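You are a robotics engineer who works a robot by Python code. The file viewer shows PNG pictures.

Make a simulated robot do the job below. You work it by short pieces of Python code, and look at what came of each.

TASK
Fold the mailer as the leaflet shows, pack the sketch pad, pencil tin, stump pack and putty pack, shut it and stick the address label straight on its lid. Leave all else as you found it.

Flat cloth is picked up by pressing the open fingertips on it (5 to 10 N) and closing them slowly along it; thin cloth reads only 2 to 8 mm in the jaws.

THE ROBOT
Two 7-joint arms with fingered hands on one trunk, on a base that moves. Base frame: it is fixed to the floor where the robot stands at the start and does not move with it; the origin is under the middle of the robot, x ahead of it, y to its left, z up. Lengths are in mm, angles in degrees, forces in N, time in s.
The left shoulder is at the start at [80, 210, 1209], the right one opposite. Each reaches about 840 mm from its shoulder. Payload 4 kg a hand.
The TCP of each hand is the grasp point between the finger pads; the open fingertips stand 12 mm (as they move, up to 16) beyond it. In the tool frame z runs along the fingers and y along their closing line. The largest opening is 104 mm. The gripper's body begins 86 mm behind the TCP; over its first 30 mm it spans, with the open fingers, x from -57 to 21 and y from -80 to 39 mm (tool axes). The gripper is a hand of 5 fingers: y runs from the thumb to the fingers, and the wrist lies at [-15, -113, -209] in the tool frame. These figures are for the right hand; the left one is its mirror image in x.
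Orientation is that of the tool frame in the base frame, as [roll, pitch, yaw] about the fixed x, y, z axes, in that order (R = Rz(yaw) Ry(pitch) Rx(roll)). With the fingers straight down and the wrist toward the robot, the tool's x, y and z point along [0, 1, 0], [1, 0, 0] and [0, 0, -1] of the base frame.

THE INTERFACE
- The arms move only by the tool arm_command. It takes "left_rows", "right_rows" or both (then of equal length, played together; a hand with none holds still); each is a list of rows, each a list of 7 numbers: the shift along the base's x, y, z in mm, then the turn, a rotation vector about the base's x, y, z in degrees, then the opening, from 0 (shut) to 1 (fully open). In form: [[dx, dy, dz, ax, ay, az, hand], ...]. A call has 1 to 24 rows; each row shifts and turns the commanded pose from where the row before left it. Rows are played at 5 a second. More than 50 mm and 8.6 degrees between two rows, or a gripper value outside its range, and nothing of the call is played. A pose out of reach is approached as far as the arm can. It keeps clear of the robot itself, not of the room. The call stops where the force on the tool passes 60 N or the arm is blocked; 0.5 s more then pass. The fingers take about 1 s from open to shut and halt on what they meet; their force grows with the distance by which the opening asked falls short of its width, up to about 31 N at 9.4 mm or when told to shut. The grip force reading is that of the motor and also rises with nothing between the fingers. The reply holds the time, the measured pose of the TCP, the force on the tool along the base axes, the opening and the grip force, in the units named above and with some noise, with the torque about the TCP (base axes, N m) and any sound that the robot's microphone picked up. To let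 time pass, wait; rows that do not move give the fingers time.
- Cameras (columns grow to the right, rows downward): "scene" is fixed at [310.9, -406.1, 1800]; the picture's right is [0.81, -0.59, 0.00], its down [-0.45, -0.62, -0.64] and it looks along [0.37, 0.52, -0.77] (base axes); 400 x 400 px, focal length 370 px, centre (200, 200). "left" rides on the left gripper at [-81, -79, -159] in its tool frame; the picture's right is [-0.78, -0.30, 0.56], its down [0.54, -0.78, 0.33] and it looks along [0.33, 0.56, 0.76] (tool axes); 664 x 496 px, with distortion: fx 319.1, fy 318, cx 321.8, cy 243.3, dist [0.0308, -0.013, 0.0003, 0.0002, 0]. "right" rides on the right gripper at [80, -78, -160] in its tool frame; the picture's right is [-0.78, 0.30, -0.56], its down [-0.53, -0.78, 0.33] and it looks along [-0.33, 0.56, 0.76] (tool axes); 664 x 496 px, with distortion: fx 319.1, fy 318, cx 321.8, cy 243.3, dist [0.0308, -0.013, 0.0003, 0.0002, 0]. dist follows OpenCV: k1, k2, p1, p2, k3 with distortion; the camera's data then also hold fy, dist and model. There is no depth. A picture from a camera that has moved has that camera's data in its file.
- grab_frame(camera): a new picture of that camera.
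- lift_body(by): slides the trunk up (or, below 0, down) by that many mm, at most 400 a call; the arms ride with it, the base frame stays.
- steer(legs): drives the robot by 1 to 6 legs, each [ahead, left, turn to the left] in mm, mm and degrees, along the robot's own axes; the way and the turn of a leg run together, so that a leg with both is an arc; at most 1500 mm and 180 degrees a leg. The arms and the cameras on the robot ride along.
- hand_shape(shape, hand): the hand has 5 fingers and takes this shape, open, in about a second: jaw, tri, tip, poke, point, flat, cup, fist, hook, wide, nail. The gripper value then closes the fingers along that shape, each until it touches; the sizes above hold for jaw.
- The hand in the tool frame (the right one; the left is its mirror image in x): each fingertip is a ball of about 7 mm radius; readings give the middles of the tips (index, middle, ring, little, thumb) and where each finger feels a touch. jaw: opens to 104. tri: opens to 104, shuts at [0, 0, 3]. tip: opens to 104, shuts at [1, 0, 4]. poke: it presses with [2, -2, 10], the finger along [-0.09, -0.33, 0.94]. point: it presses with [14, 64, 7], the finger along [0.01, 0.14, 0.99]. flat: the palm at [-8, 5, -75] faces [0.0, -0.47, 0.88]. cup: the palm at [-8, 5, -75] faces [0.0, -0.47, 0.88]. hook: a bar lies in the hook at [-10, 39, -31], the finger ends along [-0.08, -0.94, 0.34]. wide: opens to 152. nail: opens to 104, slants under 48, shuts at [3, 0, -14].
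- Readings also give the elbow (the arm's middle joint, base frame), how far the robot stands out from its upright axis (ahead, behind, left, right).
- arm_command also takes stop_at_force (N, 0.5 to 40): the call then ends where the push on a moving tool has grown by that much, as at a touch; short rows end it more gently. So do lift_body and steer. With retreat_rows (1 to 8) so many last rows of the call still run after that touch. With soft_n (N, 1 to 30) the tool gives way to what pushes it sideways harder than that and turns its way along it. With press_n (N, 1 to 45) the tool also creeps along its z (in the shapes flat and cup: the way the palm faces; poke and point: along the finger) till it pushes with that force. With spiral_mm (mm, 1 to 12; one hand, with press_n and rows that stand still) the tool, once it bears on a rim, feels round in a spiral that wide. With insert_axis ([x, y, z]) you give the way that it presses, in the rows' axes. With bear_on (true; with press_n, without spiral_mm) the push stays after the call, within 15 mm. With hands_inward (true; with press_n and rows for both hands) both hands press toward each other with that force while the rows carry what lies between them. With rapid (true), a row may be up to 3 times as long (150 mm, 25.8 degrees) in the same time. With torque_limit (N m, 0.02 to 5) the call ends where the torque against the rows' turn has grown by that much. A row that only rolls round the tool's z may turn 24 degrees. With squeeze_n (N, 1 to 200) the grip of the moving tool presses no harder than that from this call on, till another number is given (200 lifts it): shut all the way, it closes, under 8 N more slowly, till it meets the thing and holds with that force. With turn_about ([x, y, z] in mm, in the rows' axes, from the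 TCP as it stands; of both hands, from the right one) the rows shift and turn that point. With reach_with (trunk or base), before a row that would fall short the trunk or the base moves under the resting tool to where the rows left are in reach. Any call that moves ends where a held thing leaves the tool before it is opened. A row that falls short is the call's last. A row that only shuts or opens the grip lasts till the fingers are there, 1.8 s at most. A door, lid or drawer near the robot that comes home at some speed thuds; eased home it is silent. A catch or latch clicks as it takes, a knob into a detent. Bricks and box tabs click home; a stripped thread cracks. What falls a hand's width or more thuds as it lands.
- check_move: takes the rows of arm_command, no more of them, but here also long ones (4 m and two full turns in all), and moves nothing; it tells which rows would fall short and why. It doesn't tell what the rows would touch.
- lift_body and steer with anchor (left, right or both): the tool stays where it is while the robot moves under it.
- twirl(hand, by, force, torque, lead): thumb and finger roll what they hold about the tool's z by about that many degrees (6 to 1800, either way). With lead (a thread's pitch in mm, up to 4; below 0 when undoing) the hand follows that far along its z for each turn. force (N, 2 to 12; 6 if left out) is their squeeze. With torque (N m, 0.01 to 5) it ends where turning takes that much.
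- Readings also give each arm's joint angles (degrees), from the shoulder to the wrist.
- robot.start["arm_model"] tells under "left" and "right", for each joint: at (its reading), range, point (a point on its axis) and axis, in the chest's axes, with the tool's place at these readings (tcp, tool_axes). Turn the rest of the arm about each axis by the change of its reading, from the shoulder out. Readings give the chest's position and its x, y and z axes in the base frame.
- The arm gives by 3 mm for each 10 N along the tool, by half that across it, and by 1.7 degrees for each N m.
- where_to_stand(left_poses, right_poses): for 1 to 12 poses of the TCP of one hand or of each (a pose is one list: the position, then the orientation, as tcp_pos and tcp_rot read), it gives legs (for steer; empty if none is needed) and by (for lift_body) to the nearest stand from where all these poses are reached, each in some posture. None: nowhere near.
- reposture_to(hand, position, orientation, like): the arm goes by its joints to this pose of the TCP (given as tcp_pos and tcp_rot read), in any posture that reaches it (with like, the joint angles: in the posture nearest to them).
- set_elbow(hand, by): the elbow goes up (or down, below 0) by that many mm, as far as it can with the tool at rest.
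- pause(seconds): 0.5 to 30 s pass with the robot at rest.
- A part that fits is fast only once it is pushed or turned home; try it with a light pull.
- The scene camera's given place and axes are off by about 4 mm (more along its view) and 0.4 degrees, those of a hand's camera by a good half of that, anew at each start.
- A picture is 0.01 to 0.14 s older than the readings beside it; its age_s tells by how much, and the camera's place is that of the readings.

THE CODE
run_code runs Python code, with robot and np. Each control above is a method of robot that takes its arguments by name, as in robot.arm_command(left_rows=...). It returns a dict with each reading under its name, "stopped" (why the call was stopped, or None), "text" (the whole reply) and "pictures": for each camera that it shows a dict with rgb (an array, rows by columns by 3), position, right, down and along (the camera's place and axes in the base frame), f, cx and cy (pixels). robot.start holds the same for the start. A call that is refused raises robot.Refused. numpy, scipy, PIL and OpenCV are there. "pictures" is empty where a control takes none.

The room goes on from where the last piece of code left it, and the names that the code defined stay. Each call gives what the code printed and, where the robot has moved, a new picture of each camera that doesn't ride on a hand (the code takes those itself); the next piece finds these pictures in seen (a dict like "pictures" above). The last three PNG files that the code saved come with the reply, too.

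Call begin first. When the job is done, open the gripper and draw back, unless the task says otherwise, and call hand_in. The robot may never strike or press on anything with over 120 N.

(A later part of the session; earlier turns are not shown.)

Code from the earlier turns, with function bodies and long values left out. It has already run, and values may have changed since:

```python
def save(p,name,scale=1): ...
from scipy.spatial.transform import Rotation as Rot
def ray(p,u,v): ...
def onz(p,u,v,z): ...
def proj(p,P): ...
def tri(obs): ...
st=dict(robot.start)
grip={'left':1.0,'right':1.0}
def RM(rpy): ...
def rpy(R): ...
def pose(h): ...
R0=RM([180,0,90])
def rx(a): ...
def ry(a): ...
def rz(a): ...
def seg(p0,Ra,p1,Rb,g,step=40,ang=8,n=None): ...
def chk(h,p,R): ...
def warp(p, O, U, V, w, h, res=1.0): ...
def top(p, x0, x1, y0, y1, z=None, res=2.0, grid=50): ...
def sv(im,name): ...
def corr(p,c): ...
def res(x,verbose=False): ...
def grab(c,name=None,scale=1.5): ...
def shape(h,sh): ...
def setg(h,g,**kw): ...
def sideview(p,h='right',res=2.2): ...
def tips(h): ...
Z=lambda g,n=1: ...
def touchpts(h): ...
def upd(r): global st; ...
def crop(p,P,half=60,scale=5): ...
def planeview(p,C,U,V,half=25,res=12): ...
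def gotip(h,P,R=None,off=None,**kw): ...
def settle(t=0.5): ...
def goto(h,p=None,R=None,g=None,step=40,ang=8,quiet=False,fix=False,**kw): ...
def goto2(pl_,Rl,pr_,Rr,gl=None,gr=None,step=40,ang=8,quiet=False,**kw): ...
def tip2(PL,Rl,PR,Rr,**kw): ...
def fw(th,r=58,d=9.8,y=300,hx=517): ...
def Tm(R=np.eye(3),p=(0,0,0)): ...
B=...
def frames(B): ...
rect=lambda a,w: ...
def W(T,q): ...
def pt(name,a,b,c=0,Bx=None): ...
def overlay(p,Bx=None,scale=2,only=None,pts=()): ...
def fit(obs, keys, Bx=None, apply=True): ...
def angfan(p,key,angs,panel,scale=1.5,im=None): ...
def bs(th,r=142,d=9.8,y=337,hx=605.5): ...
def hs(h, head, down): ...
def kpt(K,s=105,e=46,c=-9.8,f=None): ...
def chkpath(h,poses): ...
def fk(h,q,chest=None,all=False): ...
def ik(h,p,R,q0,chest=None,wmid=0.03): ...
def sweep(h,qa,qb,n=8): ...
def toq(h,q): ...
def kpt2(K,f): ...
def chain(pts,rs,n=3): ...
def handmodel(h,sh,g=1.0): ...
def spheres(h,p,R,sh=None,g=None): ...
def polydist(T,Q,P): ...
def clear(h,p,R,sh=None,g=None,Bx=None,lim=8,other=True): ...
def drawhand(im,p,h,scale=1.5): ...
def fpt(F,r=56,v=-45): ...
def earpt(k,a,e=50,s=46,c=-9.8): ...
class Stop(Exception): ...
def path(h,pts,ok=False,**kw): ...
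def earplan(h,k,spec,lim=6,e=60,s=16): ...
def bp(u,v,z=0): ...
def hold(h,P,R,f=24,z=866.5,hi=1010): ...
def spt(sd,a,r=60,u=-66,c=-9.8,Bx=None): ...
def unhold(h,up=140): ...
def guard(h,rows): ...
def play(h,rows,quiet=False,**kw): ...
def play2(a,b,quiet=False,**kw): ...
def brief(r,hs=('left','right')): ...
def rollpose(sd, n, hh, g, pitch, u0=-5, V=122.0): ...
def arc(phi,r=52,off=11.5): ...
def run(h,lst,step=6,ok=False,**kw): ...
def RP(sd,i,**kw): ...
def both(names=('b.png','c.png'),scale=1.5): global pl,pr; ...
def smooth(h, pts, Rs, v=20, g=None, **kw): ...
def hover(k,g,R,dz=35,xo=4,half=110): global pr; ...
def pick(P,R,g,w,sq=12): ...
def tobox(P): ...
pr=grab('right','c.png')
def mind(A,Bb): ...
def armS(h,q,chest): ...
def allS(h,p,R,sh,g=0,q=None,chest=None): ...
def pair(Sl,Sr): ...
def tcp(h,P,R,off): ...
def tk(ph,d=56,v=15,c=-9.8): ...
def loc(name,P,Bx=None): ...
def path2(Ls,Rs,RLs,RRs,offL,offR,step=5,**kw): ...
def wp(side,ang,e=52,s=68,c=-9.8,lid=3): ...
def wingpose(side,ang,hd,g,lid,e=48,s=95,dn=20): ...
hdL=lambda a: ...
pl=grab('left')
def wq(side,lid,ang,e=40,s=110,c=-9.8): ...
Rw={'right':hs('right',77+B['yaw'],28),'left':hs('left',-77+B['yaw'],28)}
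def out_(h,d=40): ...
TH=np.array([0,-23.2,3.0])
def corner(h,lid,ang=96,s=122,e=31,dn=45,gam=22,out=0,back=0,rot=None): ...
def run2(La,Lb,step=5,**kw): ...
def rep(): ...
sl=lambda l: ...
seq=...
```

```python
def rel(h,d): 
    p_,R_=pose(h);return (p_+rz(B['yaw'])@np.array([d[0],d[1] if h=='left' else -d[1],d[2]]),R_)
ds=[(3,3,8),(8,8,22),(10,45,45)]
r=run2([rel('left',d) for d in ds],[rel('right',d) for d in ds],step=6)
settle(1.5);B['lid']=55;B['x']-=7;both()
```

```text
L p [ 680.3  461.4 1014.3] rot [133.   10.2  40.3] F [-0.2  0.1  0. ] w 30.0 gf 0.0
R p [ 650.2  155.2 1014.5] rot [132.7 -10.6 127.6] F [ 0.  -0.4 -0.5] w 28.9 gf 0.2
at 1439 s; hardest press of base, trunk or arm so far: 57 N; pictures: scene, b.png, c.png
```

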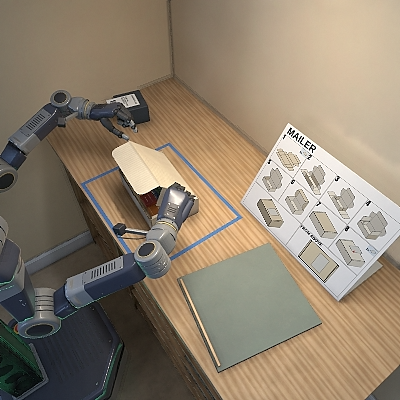

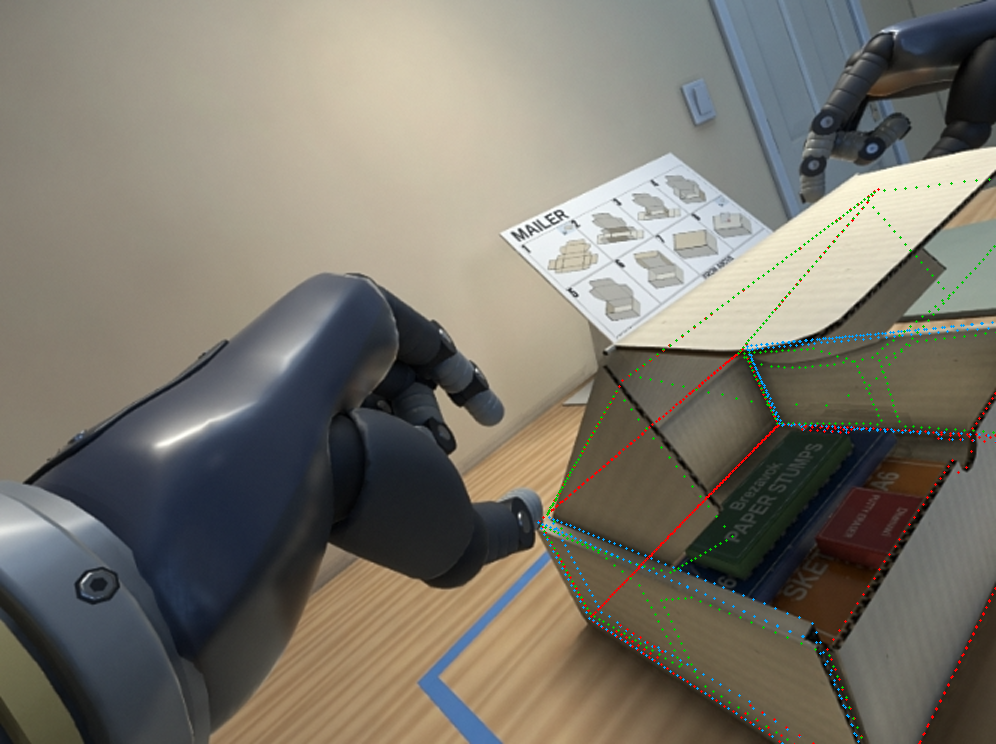

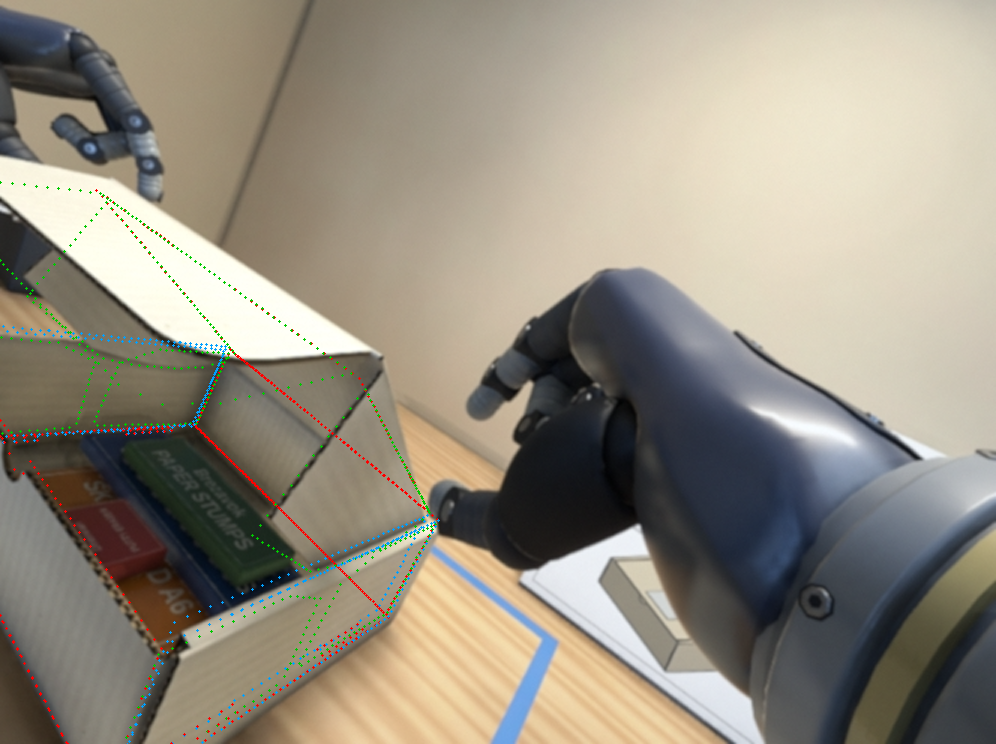

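```python
B['lid']=50;B['wL']=B['wR']=90
CH=st['chest position']
# block pose for the left hand
def blockpose(gap=0,out=0,z=903,hd=105,dn=50):
    R=hs('left',-hd+B['yaw'],dn);P=bp(79.5+2.8+2.7+7+gap,110+out,0);P[2]=z
    return P-R@np.array([0,21.5,4.1]),R
pb,Rb=blockpose();q,e=ik('left',pb,Rb,np.array(st['left_joint angles']),CH)
print(pb,q.round(),e,clear('left',pb,Rb,'tip',0.28,other=False),tobox(pb+Rb@TH))
chkpath('left',[blockpose(10,30,960),blockpose(10,0),blockpose()])
Rt=rz(B['yaw'])@ry(-15)@R0
chkpath('right',[((630,200,1080),rz(30)@ry(-15)@R0),((580,315,1080),Rt)])
smooth('right',[(630,200,1080),(570,315,1090)],[rz(30)@ry(-15)@R0,Rt],v=25)
smooth('left',[blockpose(15,45,975)[0]],[Rb],v=22)
shape('right','tri');play('right',Z(0.6,2),quiet=True)
both();print(st['left_joint angles'],st['right_joint angles'])
```

```text
[757.2 414.8 906.1] [ 19.  51. -33.  40.  74. -65. -19.] 0.0009173715283542663 [('index', 'K', -1), ('index', 'eKL', 6), ('thumb', 'eKL', -5), ('thumb', 'wL', 6), ('thumb', 'sL', -7), ('thumb', 'iL', 2)] [ 49.  122.3  51.5]
every row is in reach
left 
every row is in reach
right 
R p [ 568.4  314.1 1089.6] rot [164.8  -0.2  84. ] F [ 0.3  0.5 -0.1] w 28.9 gf 0.0
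L p [777.8 458.  979.2] rot [179.7  40.2  68.7] F [ 0.2 -0.4 -0.6] w 30.0 gf 0.0
[20.8, 58.1, -25.5, 39.6, 70.6, -74.5, -17.3] [-13.3, 41.1, -40.7, 114.0, -19.5, -115.4, 46.0]
at 1452 s; hardest press of base, trunk or arm so far: 57 N; pictures: scene, b.png, c.png
```

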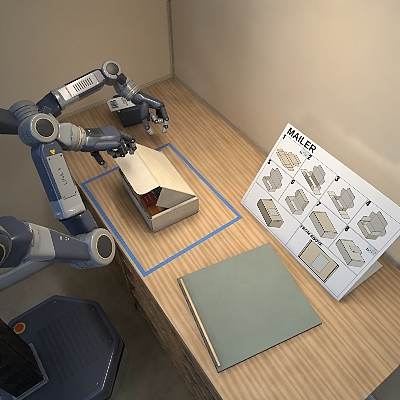

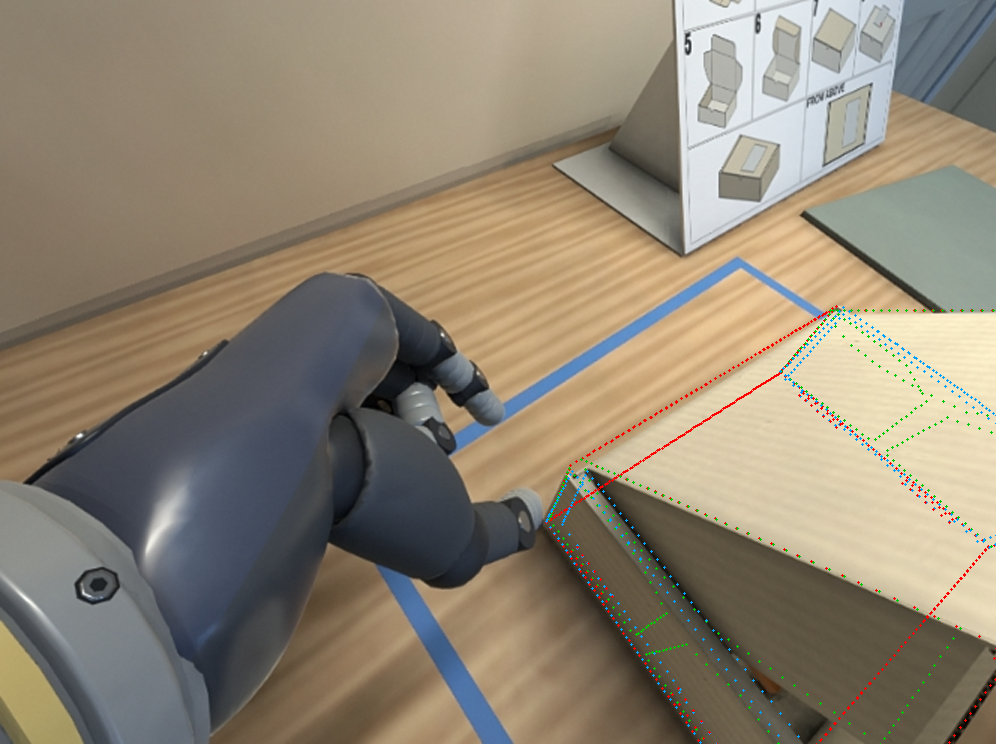

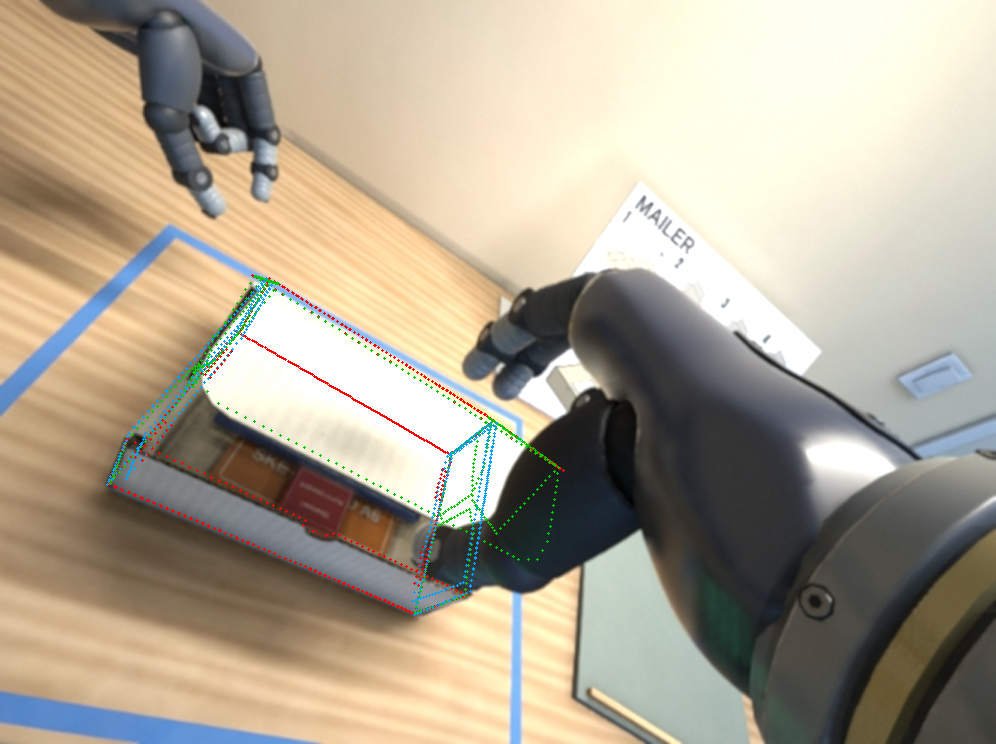

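```python
obs=[(pr,1.5,'F',(71,-118,0),(132,444)),(pr,1.5,'F',(0,-118,-3),(110,487)),(pr,1.5,'F',(0,118,-3),(416,613)),(pr,1.5,'F',(71,118,-3),(468,596)),(pr,1.5,'tuck',(62,100,-1),(204,393)),(pr,1.5,'tuck',(0,106,-2),(256,290)),
(pl,1.5,'lid',(-2,108,-2),(588,468)),(pl,1.5,'K',(0,117,-3),(547,521)),(pl,1.5,'K',(70,117,-2),(572,474))]
fit(obs,['x','y','yaw','lid','tuck'],apply=False)
def blockpose(gap=0,out=0,z=903,hd=108,dn=50):
    R=hs('left',-hd+B['yaw'],dn);P=bp(79.5+2.8+2.7+7+gap,109+out,0);P[2]=z
    return P-R@np.array([0,38.2,4.1]),R
pb,Rb=blockpose();print(clear('left',pb,Rb,'tip',0.6,other=False),tobox(pb+Rb@[0,-39,3]))
chkpath('left',[blockpose(10,30,960),blockpose(10,0),blockpose()])
def straddle(th,ph,d=46,si=124,gap=0,tg=0,v=12,hd=0):
    Bx=dict(B,lid=th,tuck=ph);T=pt('tuck',d,v,-9.8-tg,Bx);I=pt('lid',si,v,-9.8-gap,Bx)
    I=I+rz(B['yaw'])@np.array([0,np.linalg.norm(I-T)*np.tan(np.radians(hd)),0])
    y=(I-T)/np.linalg.norm(I-T);x=np.cross([0,0,1.],y);x/=np.linalg.norm(x);z=np.cross(x,y)
    if z[2]>0: x=-x;z=-z
    R=np.array([x,y,z]).T;w=np.linalg.norm(I-T)/2
    return (I+T)/2-z*3.3,R,(w-7.3)/52
q0=np.array(st['right_joint angles']);ps_=[]
for th,ph,gap in((50,50,5),(58,50,0),(58,75,4),(58,98,4),(70,98,0)):
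    p_,R_,g=straddle(th,ph,gap=gap);q0,e=ik('right',p_,R_,q0,CH);ps_.append((p_,R_))
    print(th,ph,p_.round(),round(g,2),Rot.from_matrix(R_).as_euler('xyz',degrees=True).round(),q0.round(),round(e,1),clear('right',p_,R_,'tri',g,dict(B,lid=th,tuck=ph),other=False,lim=5))
chkpath('right',ps_)
```

```text
{'x': 673.0, 'y': 303.8, 'yaw': -4.4, 'lid': 51.5, 'tuck': 47.4} err [3.1 6.1 1.5 1.  2.8 1.4 6.9 1.3 2.1]
[('index', 'K', -2), ('index', 'eKL', 5), ('index', 'lid', 6), ('index', 'wL', 6), ('thumb', 'eKL', 6), ('thumb', 'sL', 4)] [ 18.8 133.5  51.5]
every row is in reach
left 
50 50 [ 639.  321. 1031.] 0.63 [-170.    0.   84.] [  -4.   55.  -41.   84.   15. -109.   51.] 0.0 [('index', 'lid', 5), ('middle', 'lid', 4), ('thumb', 'tuck', 0)]
58 50 [ 624.  323. 1011.] 0.6 [-175.    0.   84.] [   5.   57.  -60.   91.   22. -103.   64.] 0.0 [('index', 'lid', 0), ('middle', 'lid', -1), ('thumb', 'tuck', 0)]
58 75 [ 627.  322. 1003.] 0.58 [167.   0.  84.] [ 12.  66. -86.  99.  17. -96.  85.] 0.0 [('index', 'lid', 4), ('middle', 'lid', 3), ('thumb', 'tuck', 0)]
58 98 [632. 322. 996.] 0.52 [153.   0.  84.] [ 13.  51. -87. 101. -12. -95.  82.] 0.0 [('index', 'lid', 4), ('middle', 'lid', 3), ('thumb', 'tuck', 0)]
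70 98 [619. 323. 966.] 0.49 [143.   0.  84.] [ 15.  27. -83.  98. -45. -82.  77.] 0.0 [('index', 'lid', 0), ('middle', 'lid', -1), ('thumb', 'tuck', 0)]
every row is in reach
right
at 1452 s; hardest press of base, trunk or arm so far: 57 N; pictures: scene
```

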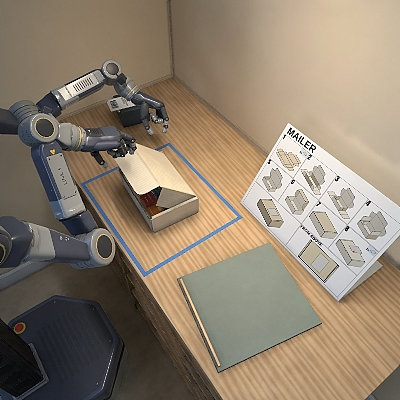

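```python
fit(obs,['x','y','yaw','lid','tuck'])
play('left',Z(0.6,1),quiet=True)
smooth('left',[blockpose(12,35,945)[0],blockpose(12,4)[0],blockpose(8,0)[0]],[Rb,Rb,Rb],v=15)
r=goto('left',blockpose(2,0)[0],Rb,step=2,stop_at_force=1.8);print(touchpts('left'))
Rt=rz(B['yaw'])@ry(-25)@R0;gt=0.54;THr=np.array([0,-7.3-52*gt,3.0])
def tq(th,ph,d,c=-9.8,v=35): return pt('tuck',d,v,c,dict(B,lid=th,tuck=ph))
smooth('right',[tq(51,47,56,-35)-Rt@THr],[Rt],v=20,g=gt)
seq=[(51,47,56,-13),(52,52,56,-9.8),(54,58,55,-9.8),(55,65,54,-9.8),(56,72,53,-9.8),(57,80,51,-9.8)]
r=path('right',[tq(*k) for k in seq],R=Rt,off=THr,step=4,ok=True,stop_at_force=7)
B['lid']=57;B['tuck']=80;both()
def rep():
    print('L',touchpts('left'),st['left_mean force']);print('R',[(t[0],loc('tuck' if t[0]==4 else 'lid',t[1])) for t in touchpts('right') or []],st['right_mean force'])
rep()
```

```text
{'x': 673.0, 'y': 303.8, 'yaw': -4.4, 'lid': 51.5, 'tuck': 47.4} err [3.1 6.1 1.5 1.  2.8 1.4 6.9 1.3 2.1]
L p [748.  421.4 905.4] rot [-179.8   39.8   65.8] F [ 0.7 -0.1  0.2] w 60.7 gf 0.0
L p [740.6 421.7 906.1] rot [-179.7   39.8   65.9] F [-0.1 -0.2  1. ] w 60.7 gf 0.0
None
R p [ 618.2  343.5 1073.8] rot [155.3   0.3  85.3] F [-0.4 -0.3  0.2] w 55.8 gf 0.1
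R p [ 620.3  341.8 1008. ] rot [155.1   0.   86. ] F [-1.6  1.1  1.4] w 56.9 gf 0.0
    right_touch: [-, -, -, -, [0.3, -40.3, 11.1]]
L None [0.28, 0.17, 0.34]
R [(4, array([56.4, 33.5, -6.9]))] [-2.25, -0.29, 1.17]
at 1466 s; hardest press of base, trunk or arm so far: 57 N; pictures: scene, b.png, c.png
```

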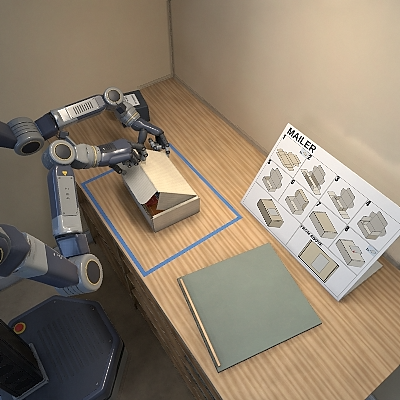

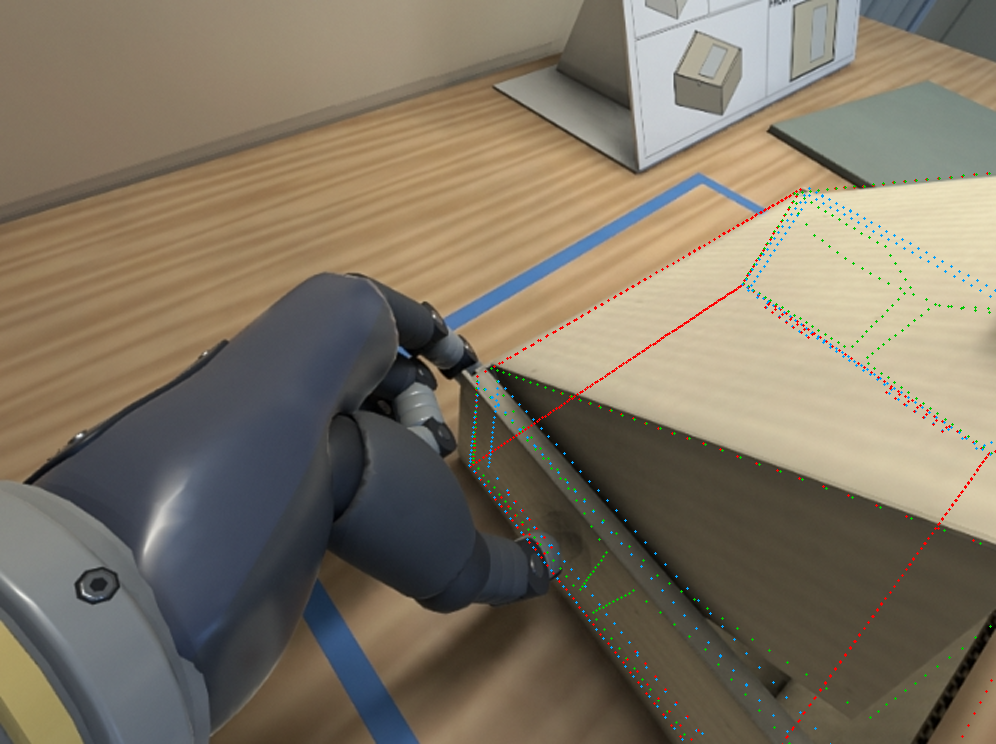

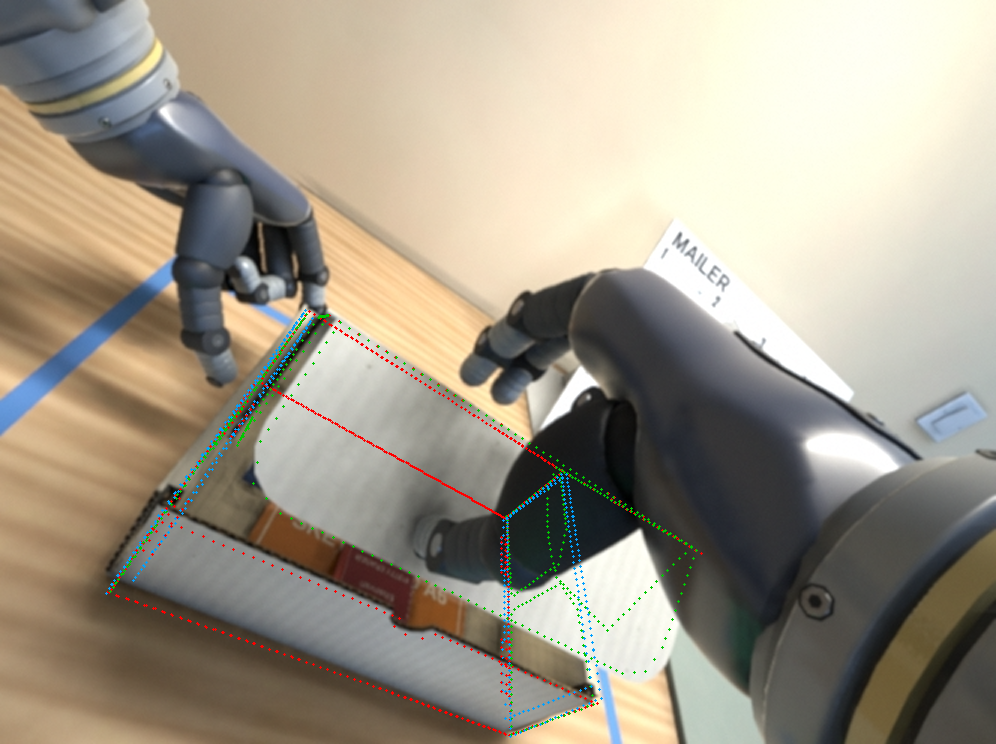

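```python
B['x']+=2;B['yaw']-=0.8
seq=[(57.5,85,50,-9.8),(58,90,49,-9.8),(58,95,48,-9.3),(58,100,47,-9)]
r=path('right',[tq(*k) for k in seq],R=Rt,off=THr,step=3,ok=True,stop_at_force=7)
B['lid']=58;B['tuck']=98;both();rep()
ps=grab('scene');sv(overlay(ps,scale=4)[480:1000,400:900],'a.png')
```

```text
R p [637.2 344.1 993.1] rot [155.2   0.   85.4] F [-3.2 -1.2  2.1] w 56.2 gf 0.0
    left_touch: [[-0.8, 32.9, 5.8], -, -, -, -] / right_touch: [-, -, -, -, [0.3, -33.5, 7.7]]
L [(0, [769.0, 404.7, 903.6])] [2.67, 0.01, 0.17]
R [(4, array([48.7, 37.1, -3.3]))] [-3.07, -1.18, 2.29]
at 1469 s; hardest press of base, trunk or arm so far: 57 N; pictures: scene, b.png, c.png, a.png
```

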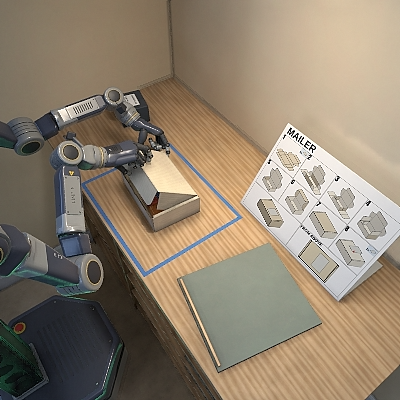

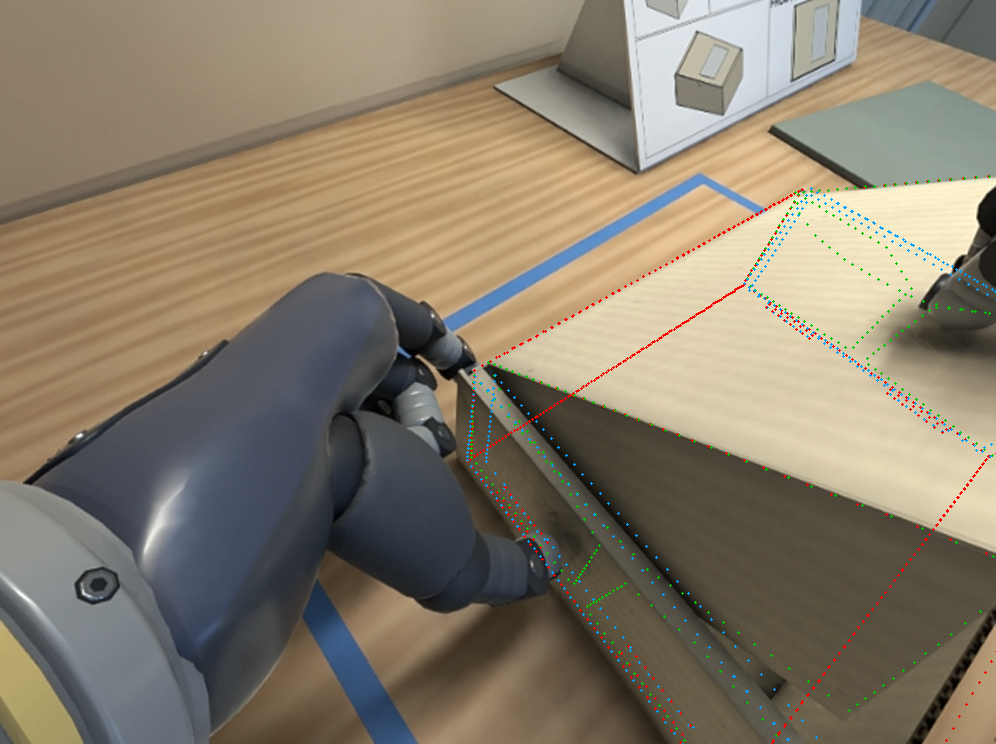

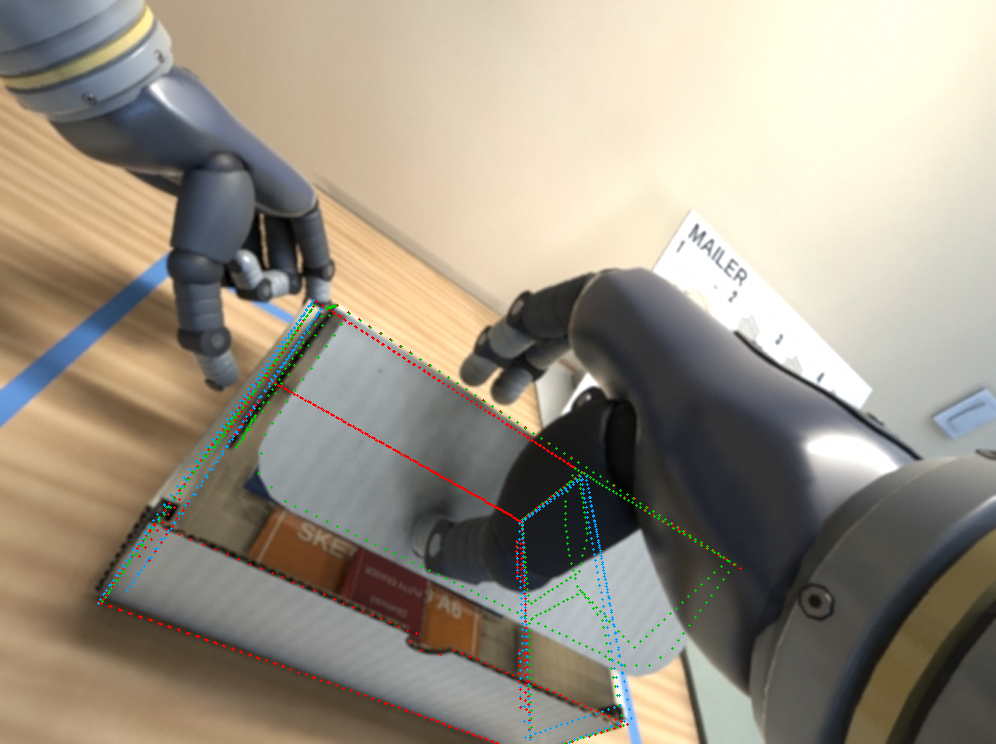

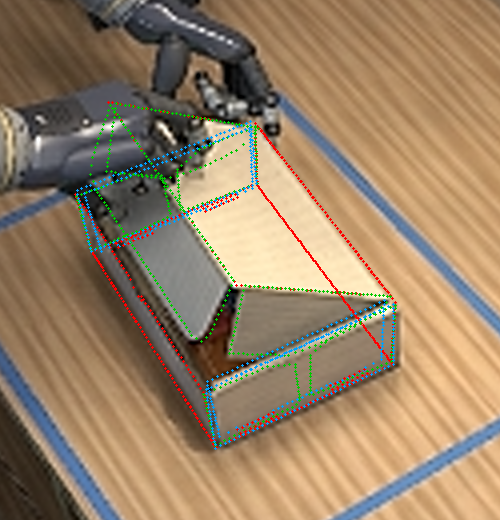

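```python
print(loc('lid',tips('right')[0]),loc('lid',tips('right')[1]),loc('tuck',tips('right')[4]),loc('tuck',pose('right')[0]+Rt@THr))
def strad(th,ph=101,d=47,si=126,gap=0):
    return straddle(th,ph,d=d,si=si,gap=gap,tg=-0.8,v=35)
for k in(strad(58,gap=2),strad(66,gap=-1)):print(k[0].round(),Rot.from_matrix(k[1]).as_euler('xyz',degrees=True).round(),round(k[2],2))
lst=[strad(58,gap=2),strad(60,gap=0),strad(62,gap=-1),strad(64,gap=-1),strad(66,gap=-1)]
lst=[(p_,R_,float(lst[-1][2])) for p_,R_,g in lst]
r=run('right',lst,step=3,ok=True,stop_at_force=5)
B['lid']=66;both();rep()
```

```text
[120.   46.3 -12.2] [119.5  27.7 -11.9] [ 47.7  36.3 -10.2] [47.7 36.1 -8.9]
[635. 343. 994.] [150.   0.  85.] 0.49
[626. 343. 974.] [143.   0.  85.] 0.46
R p [627.1 343.7 975.3] rot [142.6  -0.1  84.9] F [-2.6 -0.4  2.3] w 47.5 gf 1.0
    left_touch: [[-1.2, 32.7, 4.9], -, -, -, -] / right_touch: [[9.0, 26.2, 8.2], -, -, -, [0.3, -29.9, 7.4]]
L [(0, [768.6, 405.1, 904.9])] [2.45, 0.24, 0.01]
R [(0, array([125.3,  45. ,  -0.9])), (4, array([47.5, 35.3, -0.9]))] [-2.17, -0.31, 1.62]
at 1473 s; hardest press of base, trunk or arm so far: 57 N; pictures: scene, b.png, c.png
```

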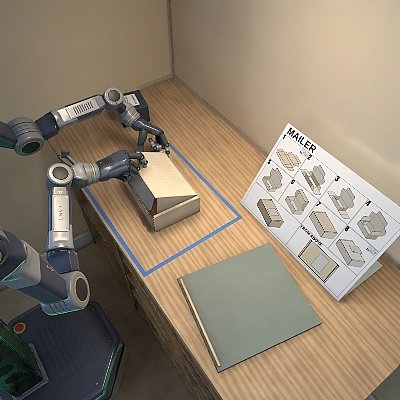

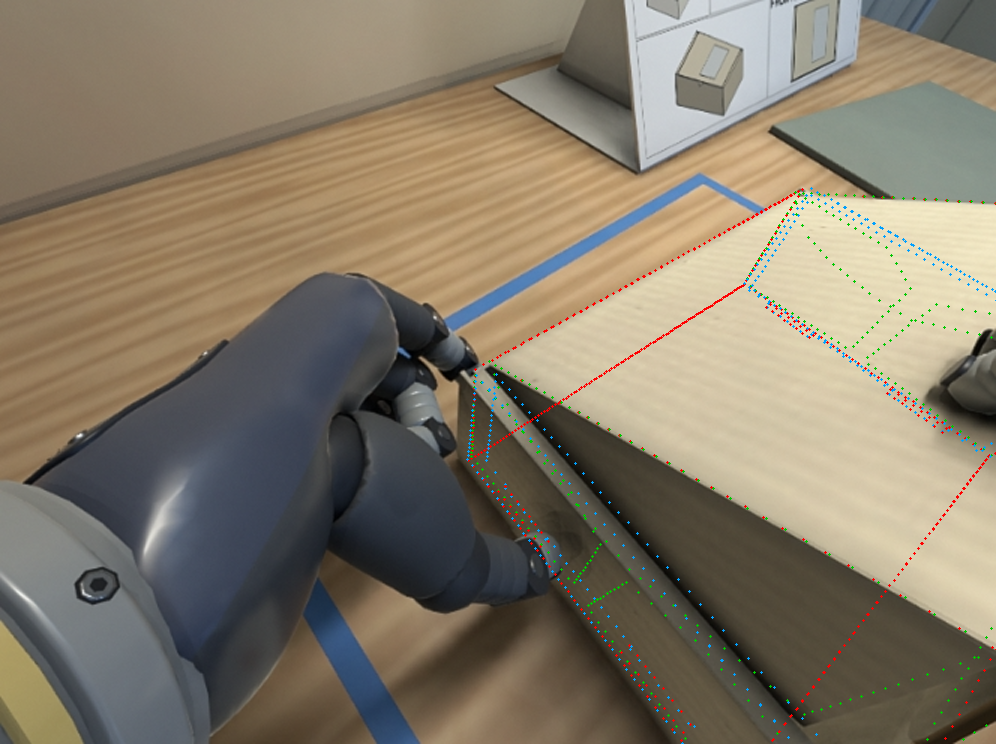

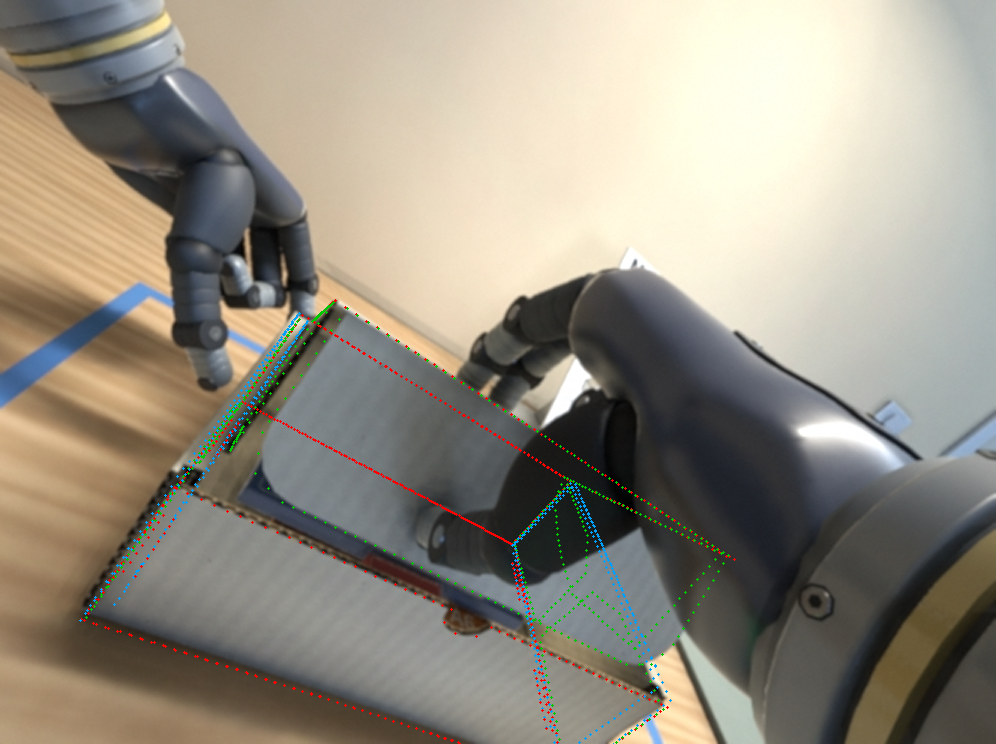

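```python
lst=[strad(68,100,45,gap=-1),strad(70,99,43,gap=-1),strad(71.5,98,41,gap=-1)]
g_=grip['right'];print([round(k[2],3) for k in lst],g_)
def fixg(k,g):  # keep the index on its target, thumb follows from the fixed opening
    p_,R_,gk=k;return (p_+R_[:,1]*52*(gk-g),R_,g)
r=run('right',[fixg(k,g_) for k in lst],step=3,ok=True,stop_at_force=4)
B['lid']=71;both();rep()
```

```text
[np.float64(0.453), np.float64(0.441), np.float64(0.429)] 0.46458894278231416
R p [622.2 342.2 966.2] rot [142.4  -0.1  84.9] F [-0.6  0.8  2. ] w 48.2 gf 1.1
    left_touch: [[-1.7, 33.0, 4.9], -, -, -, -] / right_touch: [[9.1, 25.9, 7.4], [-7.5, 26.1, 7.3], -, -, [0.3, -28.6, 9.4]] / stopped in row 6 (right hand): the force on the tool changed by as much as was asked; the commanded pose now lies on the row's line, as far along as the tool got
L [(0, [769.6, 405.1, 902.8])] [1.84, 0.37, -0.08]
R [(0, array([125.4,  41.9,  -4.1])), (1, array([125.6,  24.8,  -4.7])), (4, array([44.8, 33.7, -4.4]))] [-0.72, 0.6, 3.23]
at 1476 s; hardest press of base, trunk or arm so far: 57 N; pictures: scene, b.png, c.png
```

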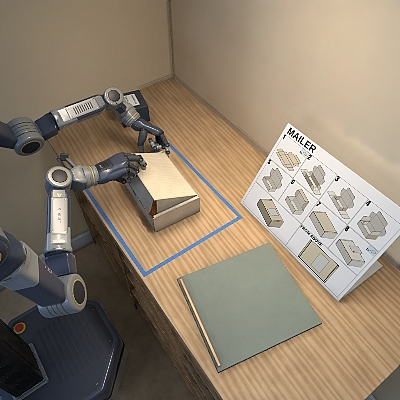

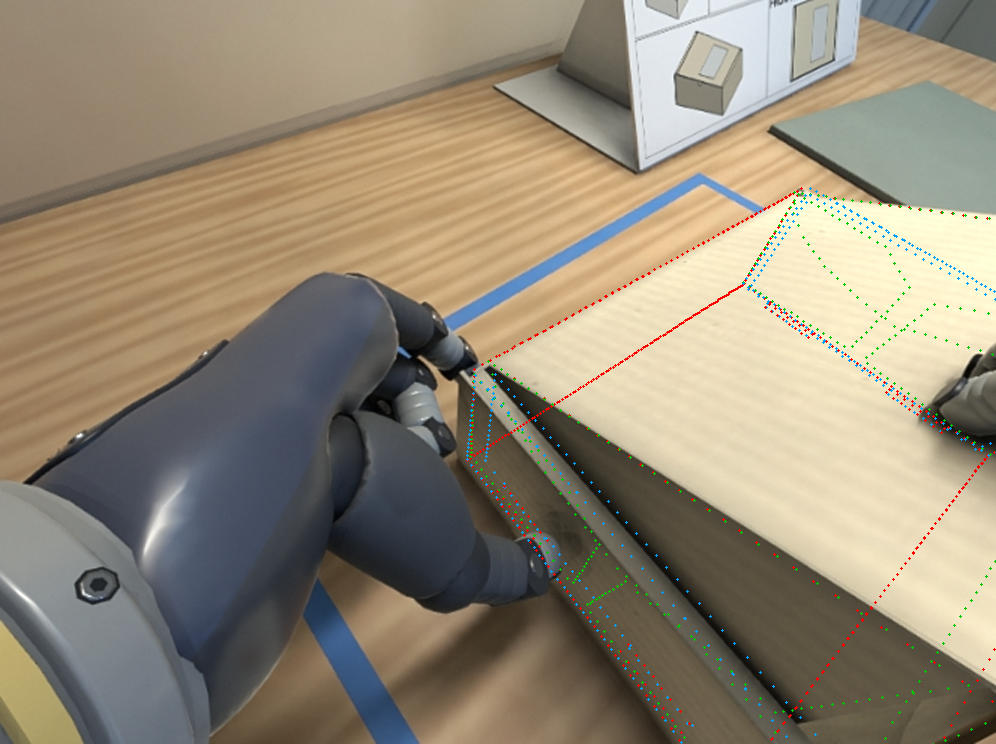

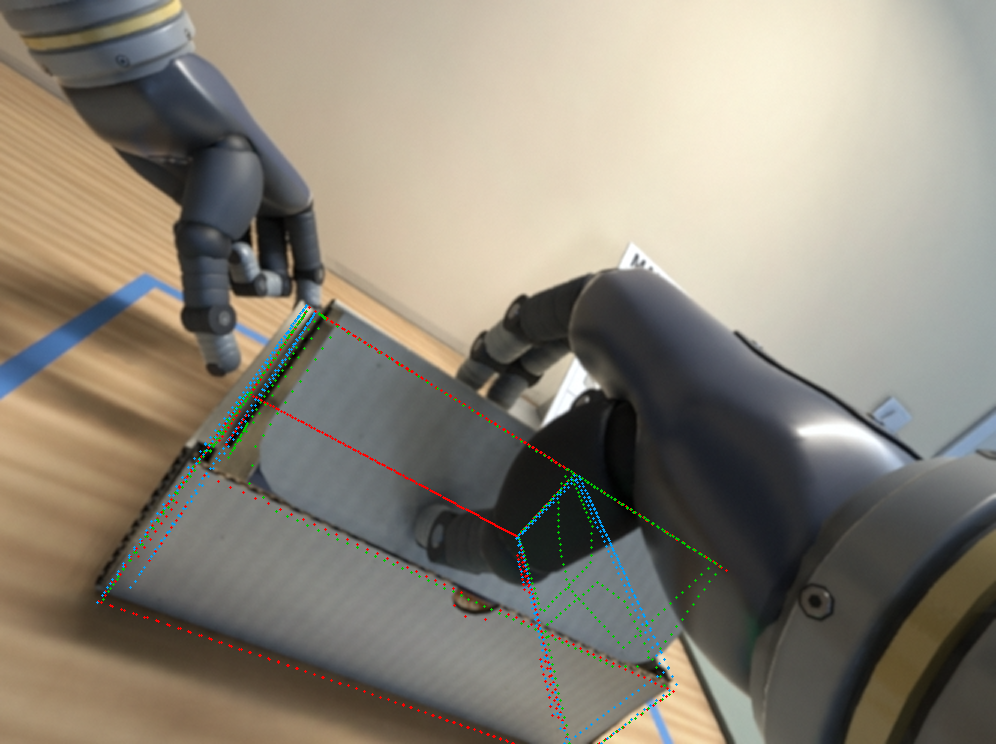

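```python
p_,R_=pose('right');IO=np.array([0,7.3+52*grip['right'],3.8]);I0=p_+R_@IO;print(loc('lid',I0))
Rs=[rz(B['yaw'])@ry(-a)@R0 for a in(32,26,20,14,8,3)]
r=path('right',[I0]*6,R=Rs,off=IO,step=4,ok=True)
both(('a.png','c.png'));rep()
r=path('right',[pt('lid',126,35,-9.8,dict(B,lid=l)) for l in(73,76,79,82,85,88)],R=Rs[-1],off=IO,step=4,ok=True,stop_at_force=8)
B['lid']=88;B['tuck']=87;both();rep();print(pose('right')[0],tips('right'))
```

```text
[125.2  33.5 -10.4]
R p [620.8 342.9 985.2] rot [177.3   0.2  84.6] F [ 0.2 -1.1  1. ] w 47.2 gf 0.1
    right_touch: [-, [-9.0, 30.9, 11.5], -, -, -]
L None [0.66, -0.06, 0.04]
R [(1, array([120.4,  24.8,  -1.7]))] [0.55, -0.19, 1.27]
R p [604.7 345.7 951. ] rot [177.    0.1  85.1] F [-0.1  1.   3.1] w 47.8 gf 0.0
    right_touch: [-, [-10.7, 30.2, 11.5], -, -, -]
L None [-0.19, 0.13, -0.02]
R [(1, array([127.4,  25. ,  -3.9]))] [0.31, 0.63, 4.37]
[604.7 345.6 951. ] [[ 637.2  353.   949.2]
 [ 634.3  334.1  949.3]
 [ 592.9  321.6 1005.3]
 [ 590.4  309.7 1012.9]
 [ 572.9  348.3  946. ]]
at 1482 s; hardest press of base, trunk or arm so far: 57 N; pictures: scene, a.png, b.png, c.png
```

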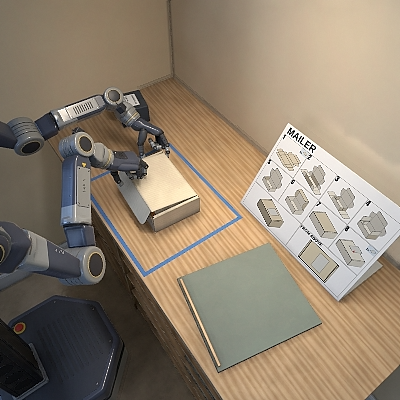

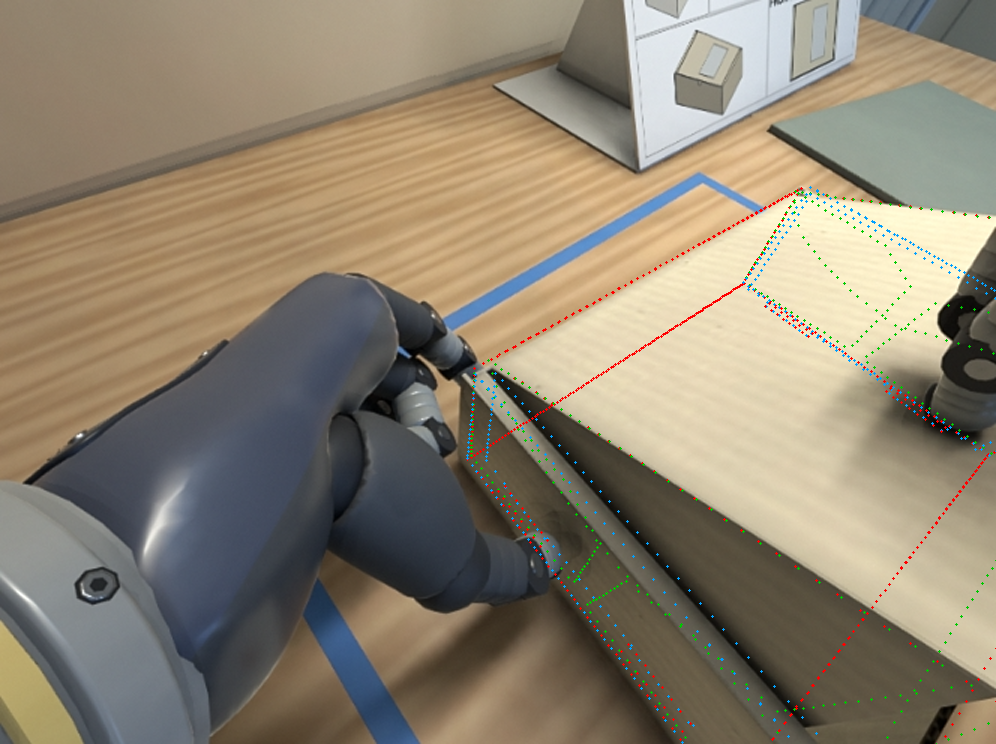

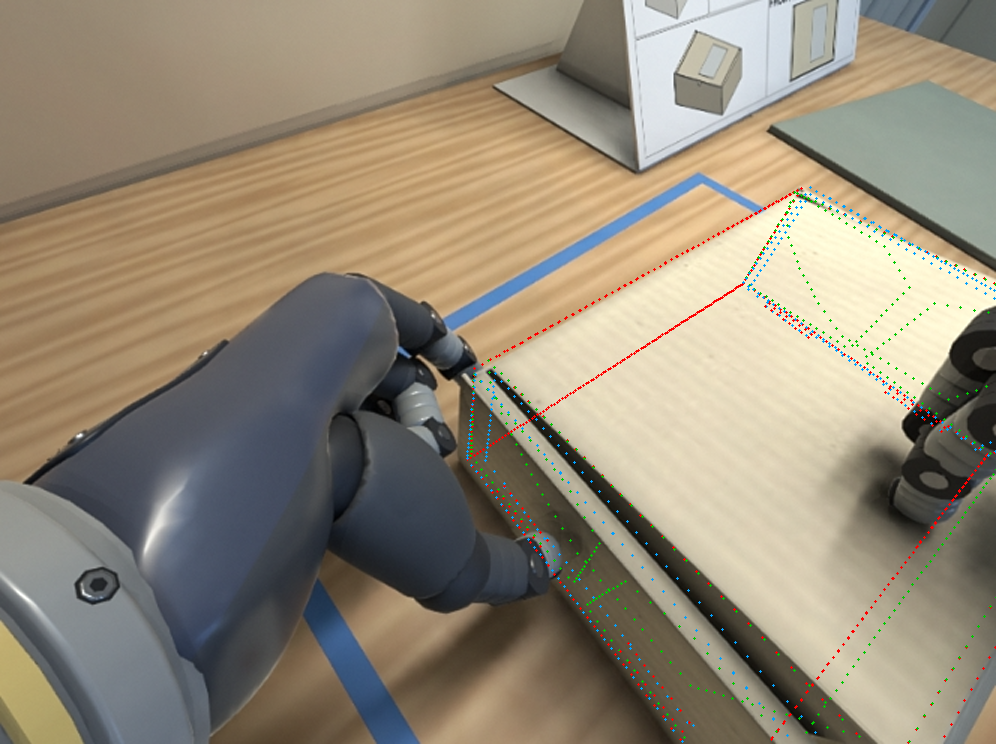

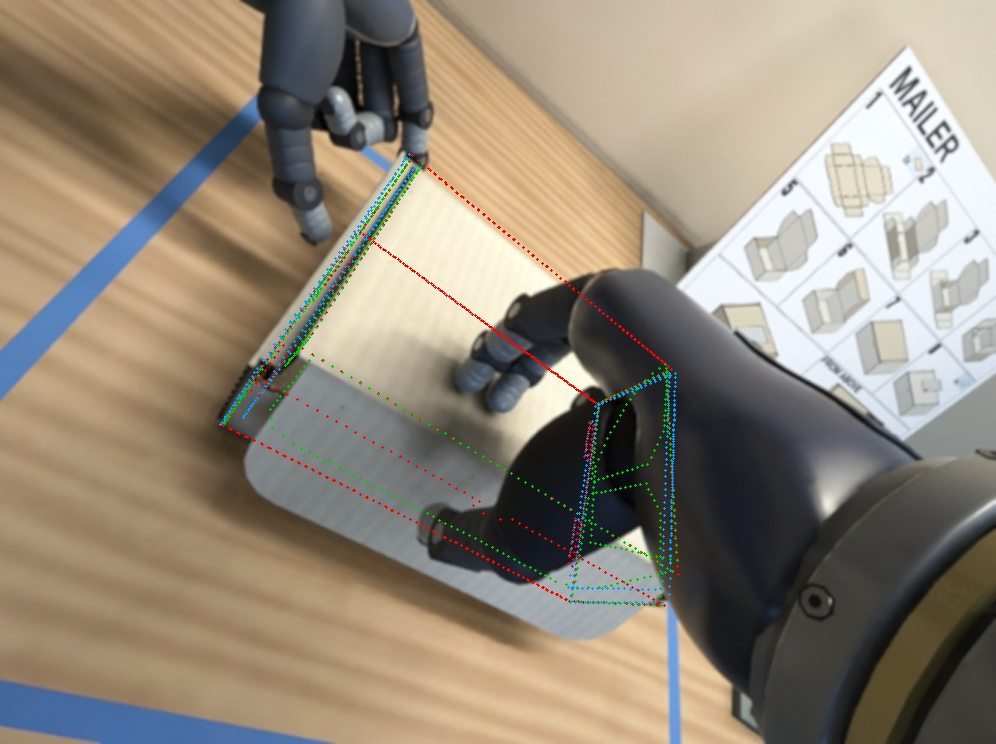

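```python
r=path('right',[pt('lid',126,35,-9.8,dict(B,lid=l)) for l in(84,78,72,66,60,54)],R=Rs[-1],off=IO,step=7,ok=True)
smooth('right',[(540,330,1020)],[rz(B['yaw']+10)@ry(-35)@R0],v=20)
B['lid']=70;B['tuck']=68;both();print(st['right_joint angles'])
ps=grab('scene');sv(overlay(ps,scale=4)[480:1000,400:900],'a.png')
```

```text
R p [ 638.8  341.8 1011.8] rot [177.1  -0.4  84.6] F [-0.5  1.5 -0.8] w 46.8 gf 0.1
R p [ 540.2  328.9 1021.6] rot [144.7   0.2  94.8] F [0.8 0.5 0.7] w 46.8 gf 0.2
[0.8, 0.9, -58.1, 119.5, -53.4, -70.0, 47.4]
at 1489 s; hardest press of base, trunk or arm so far: 57 N; pictures: scene, b.png, c.png, a.png
```

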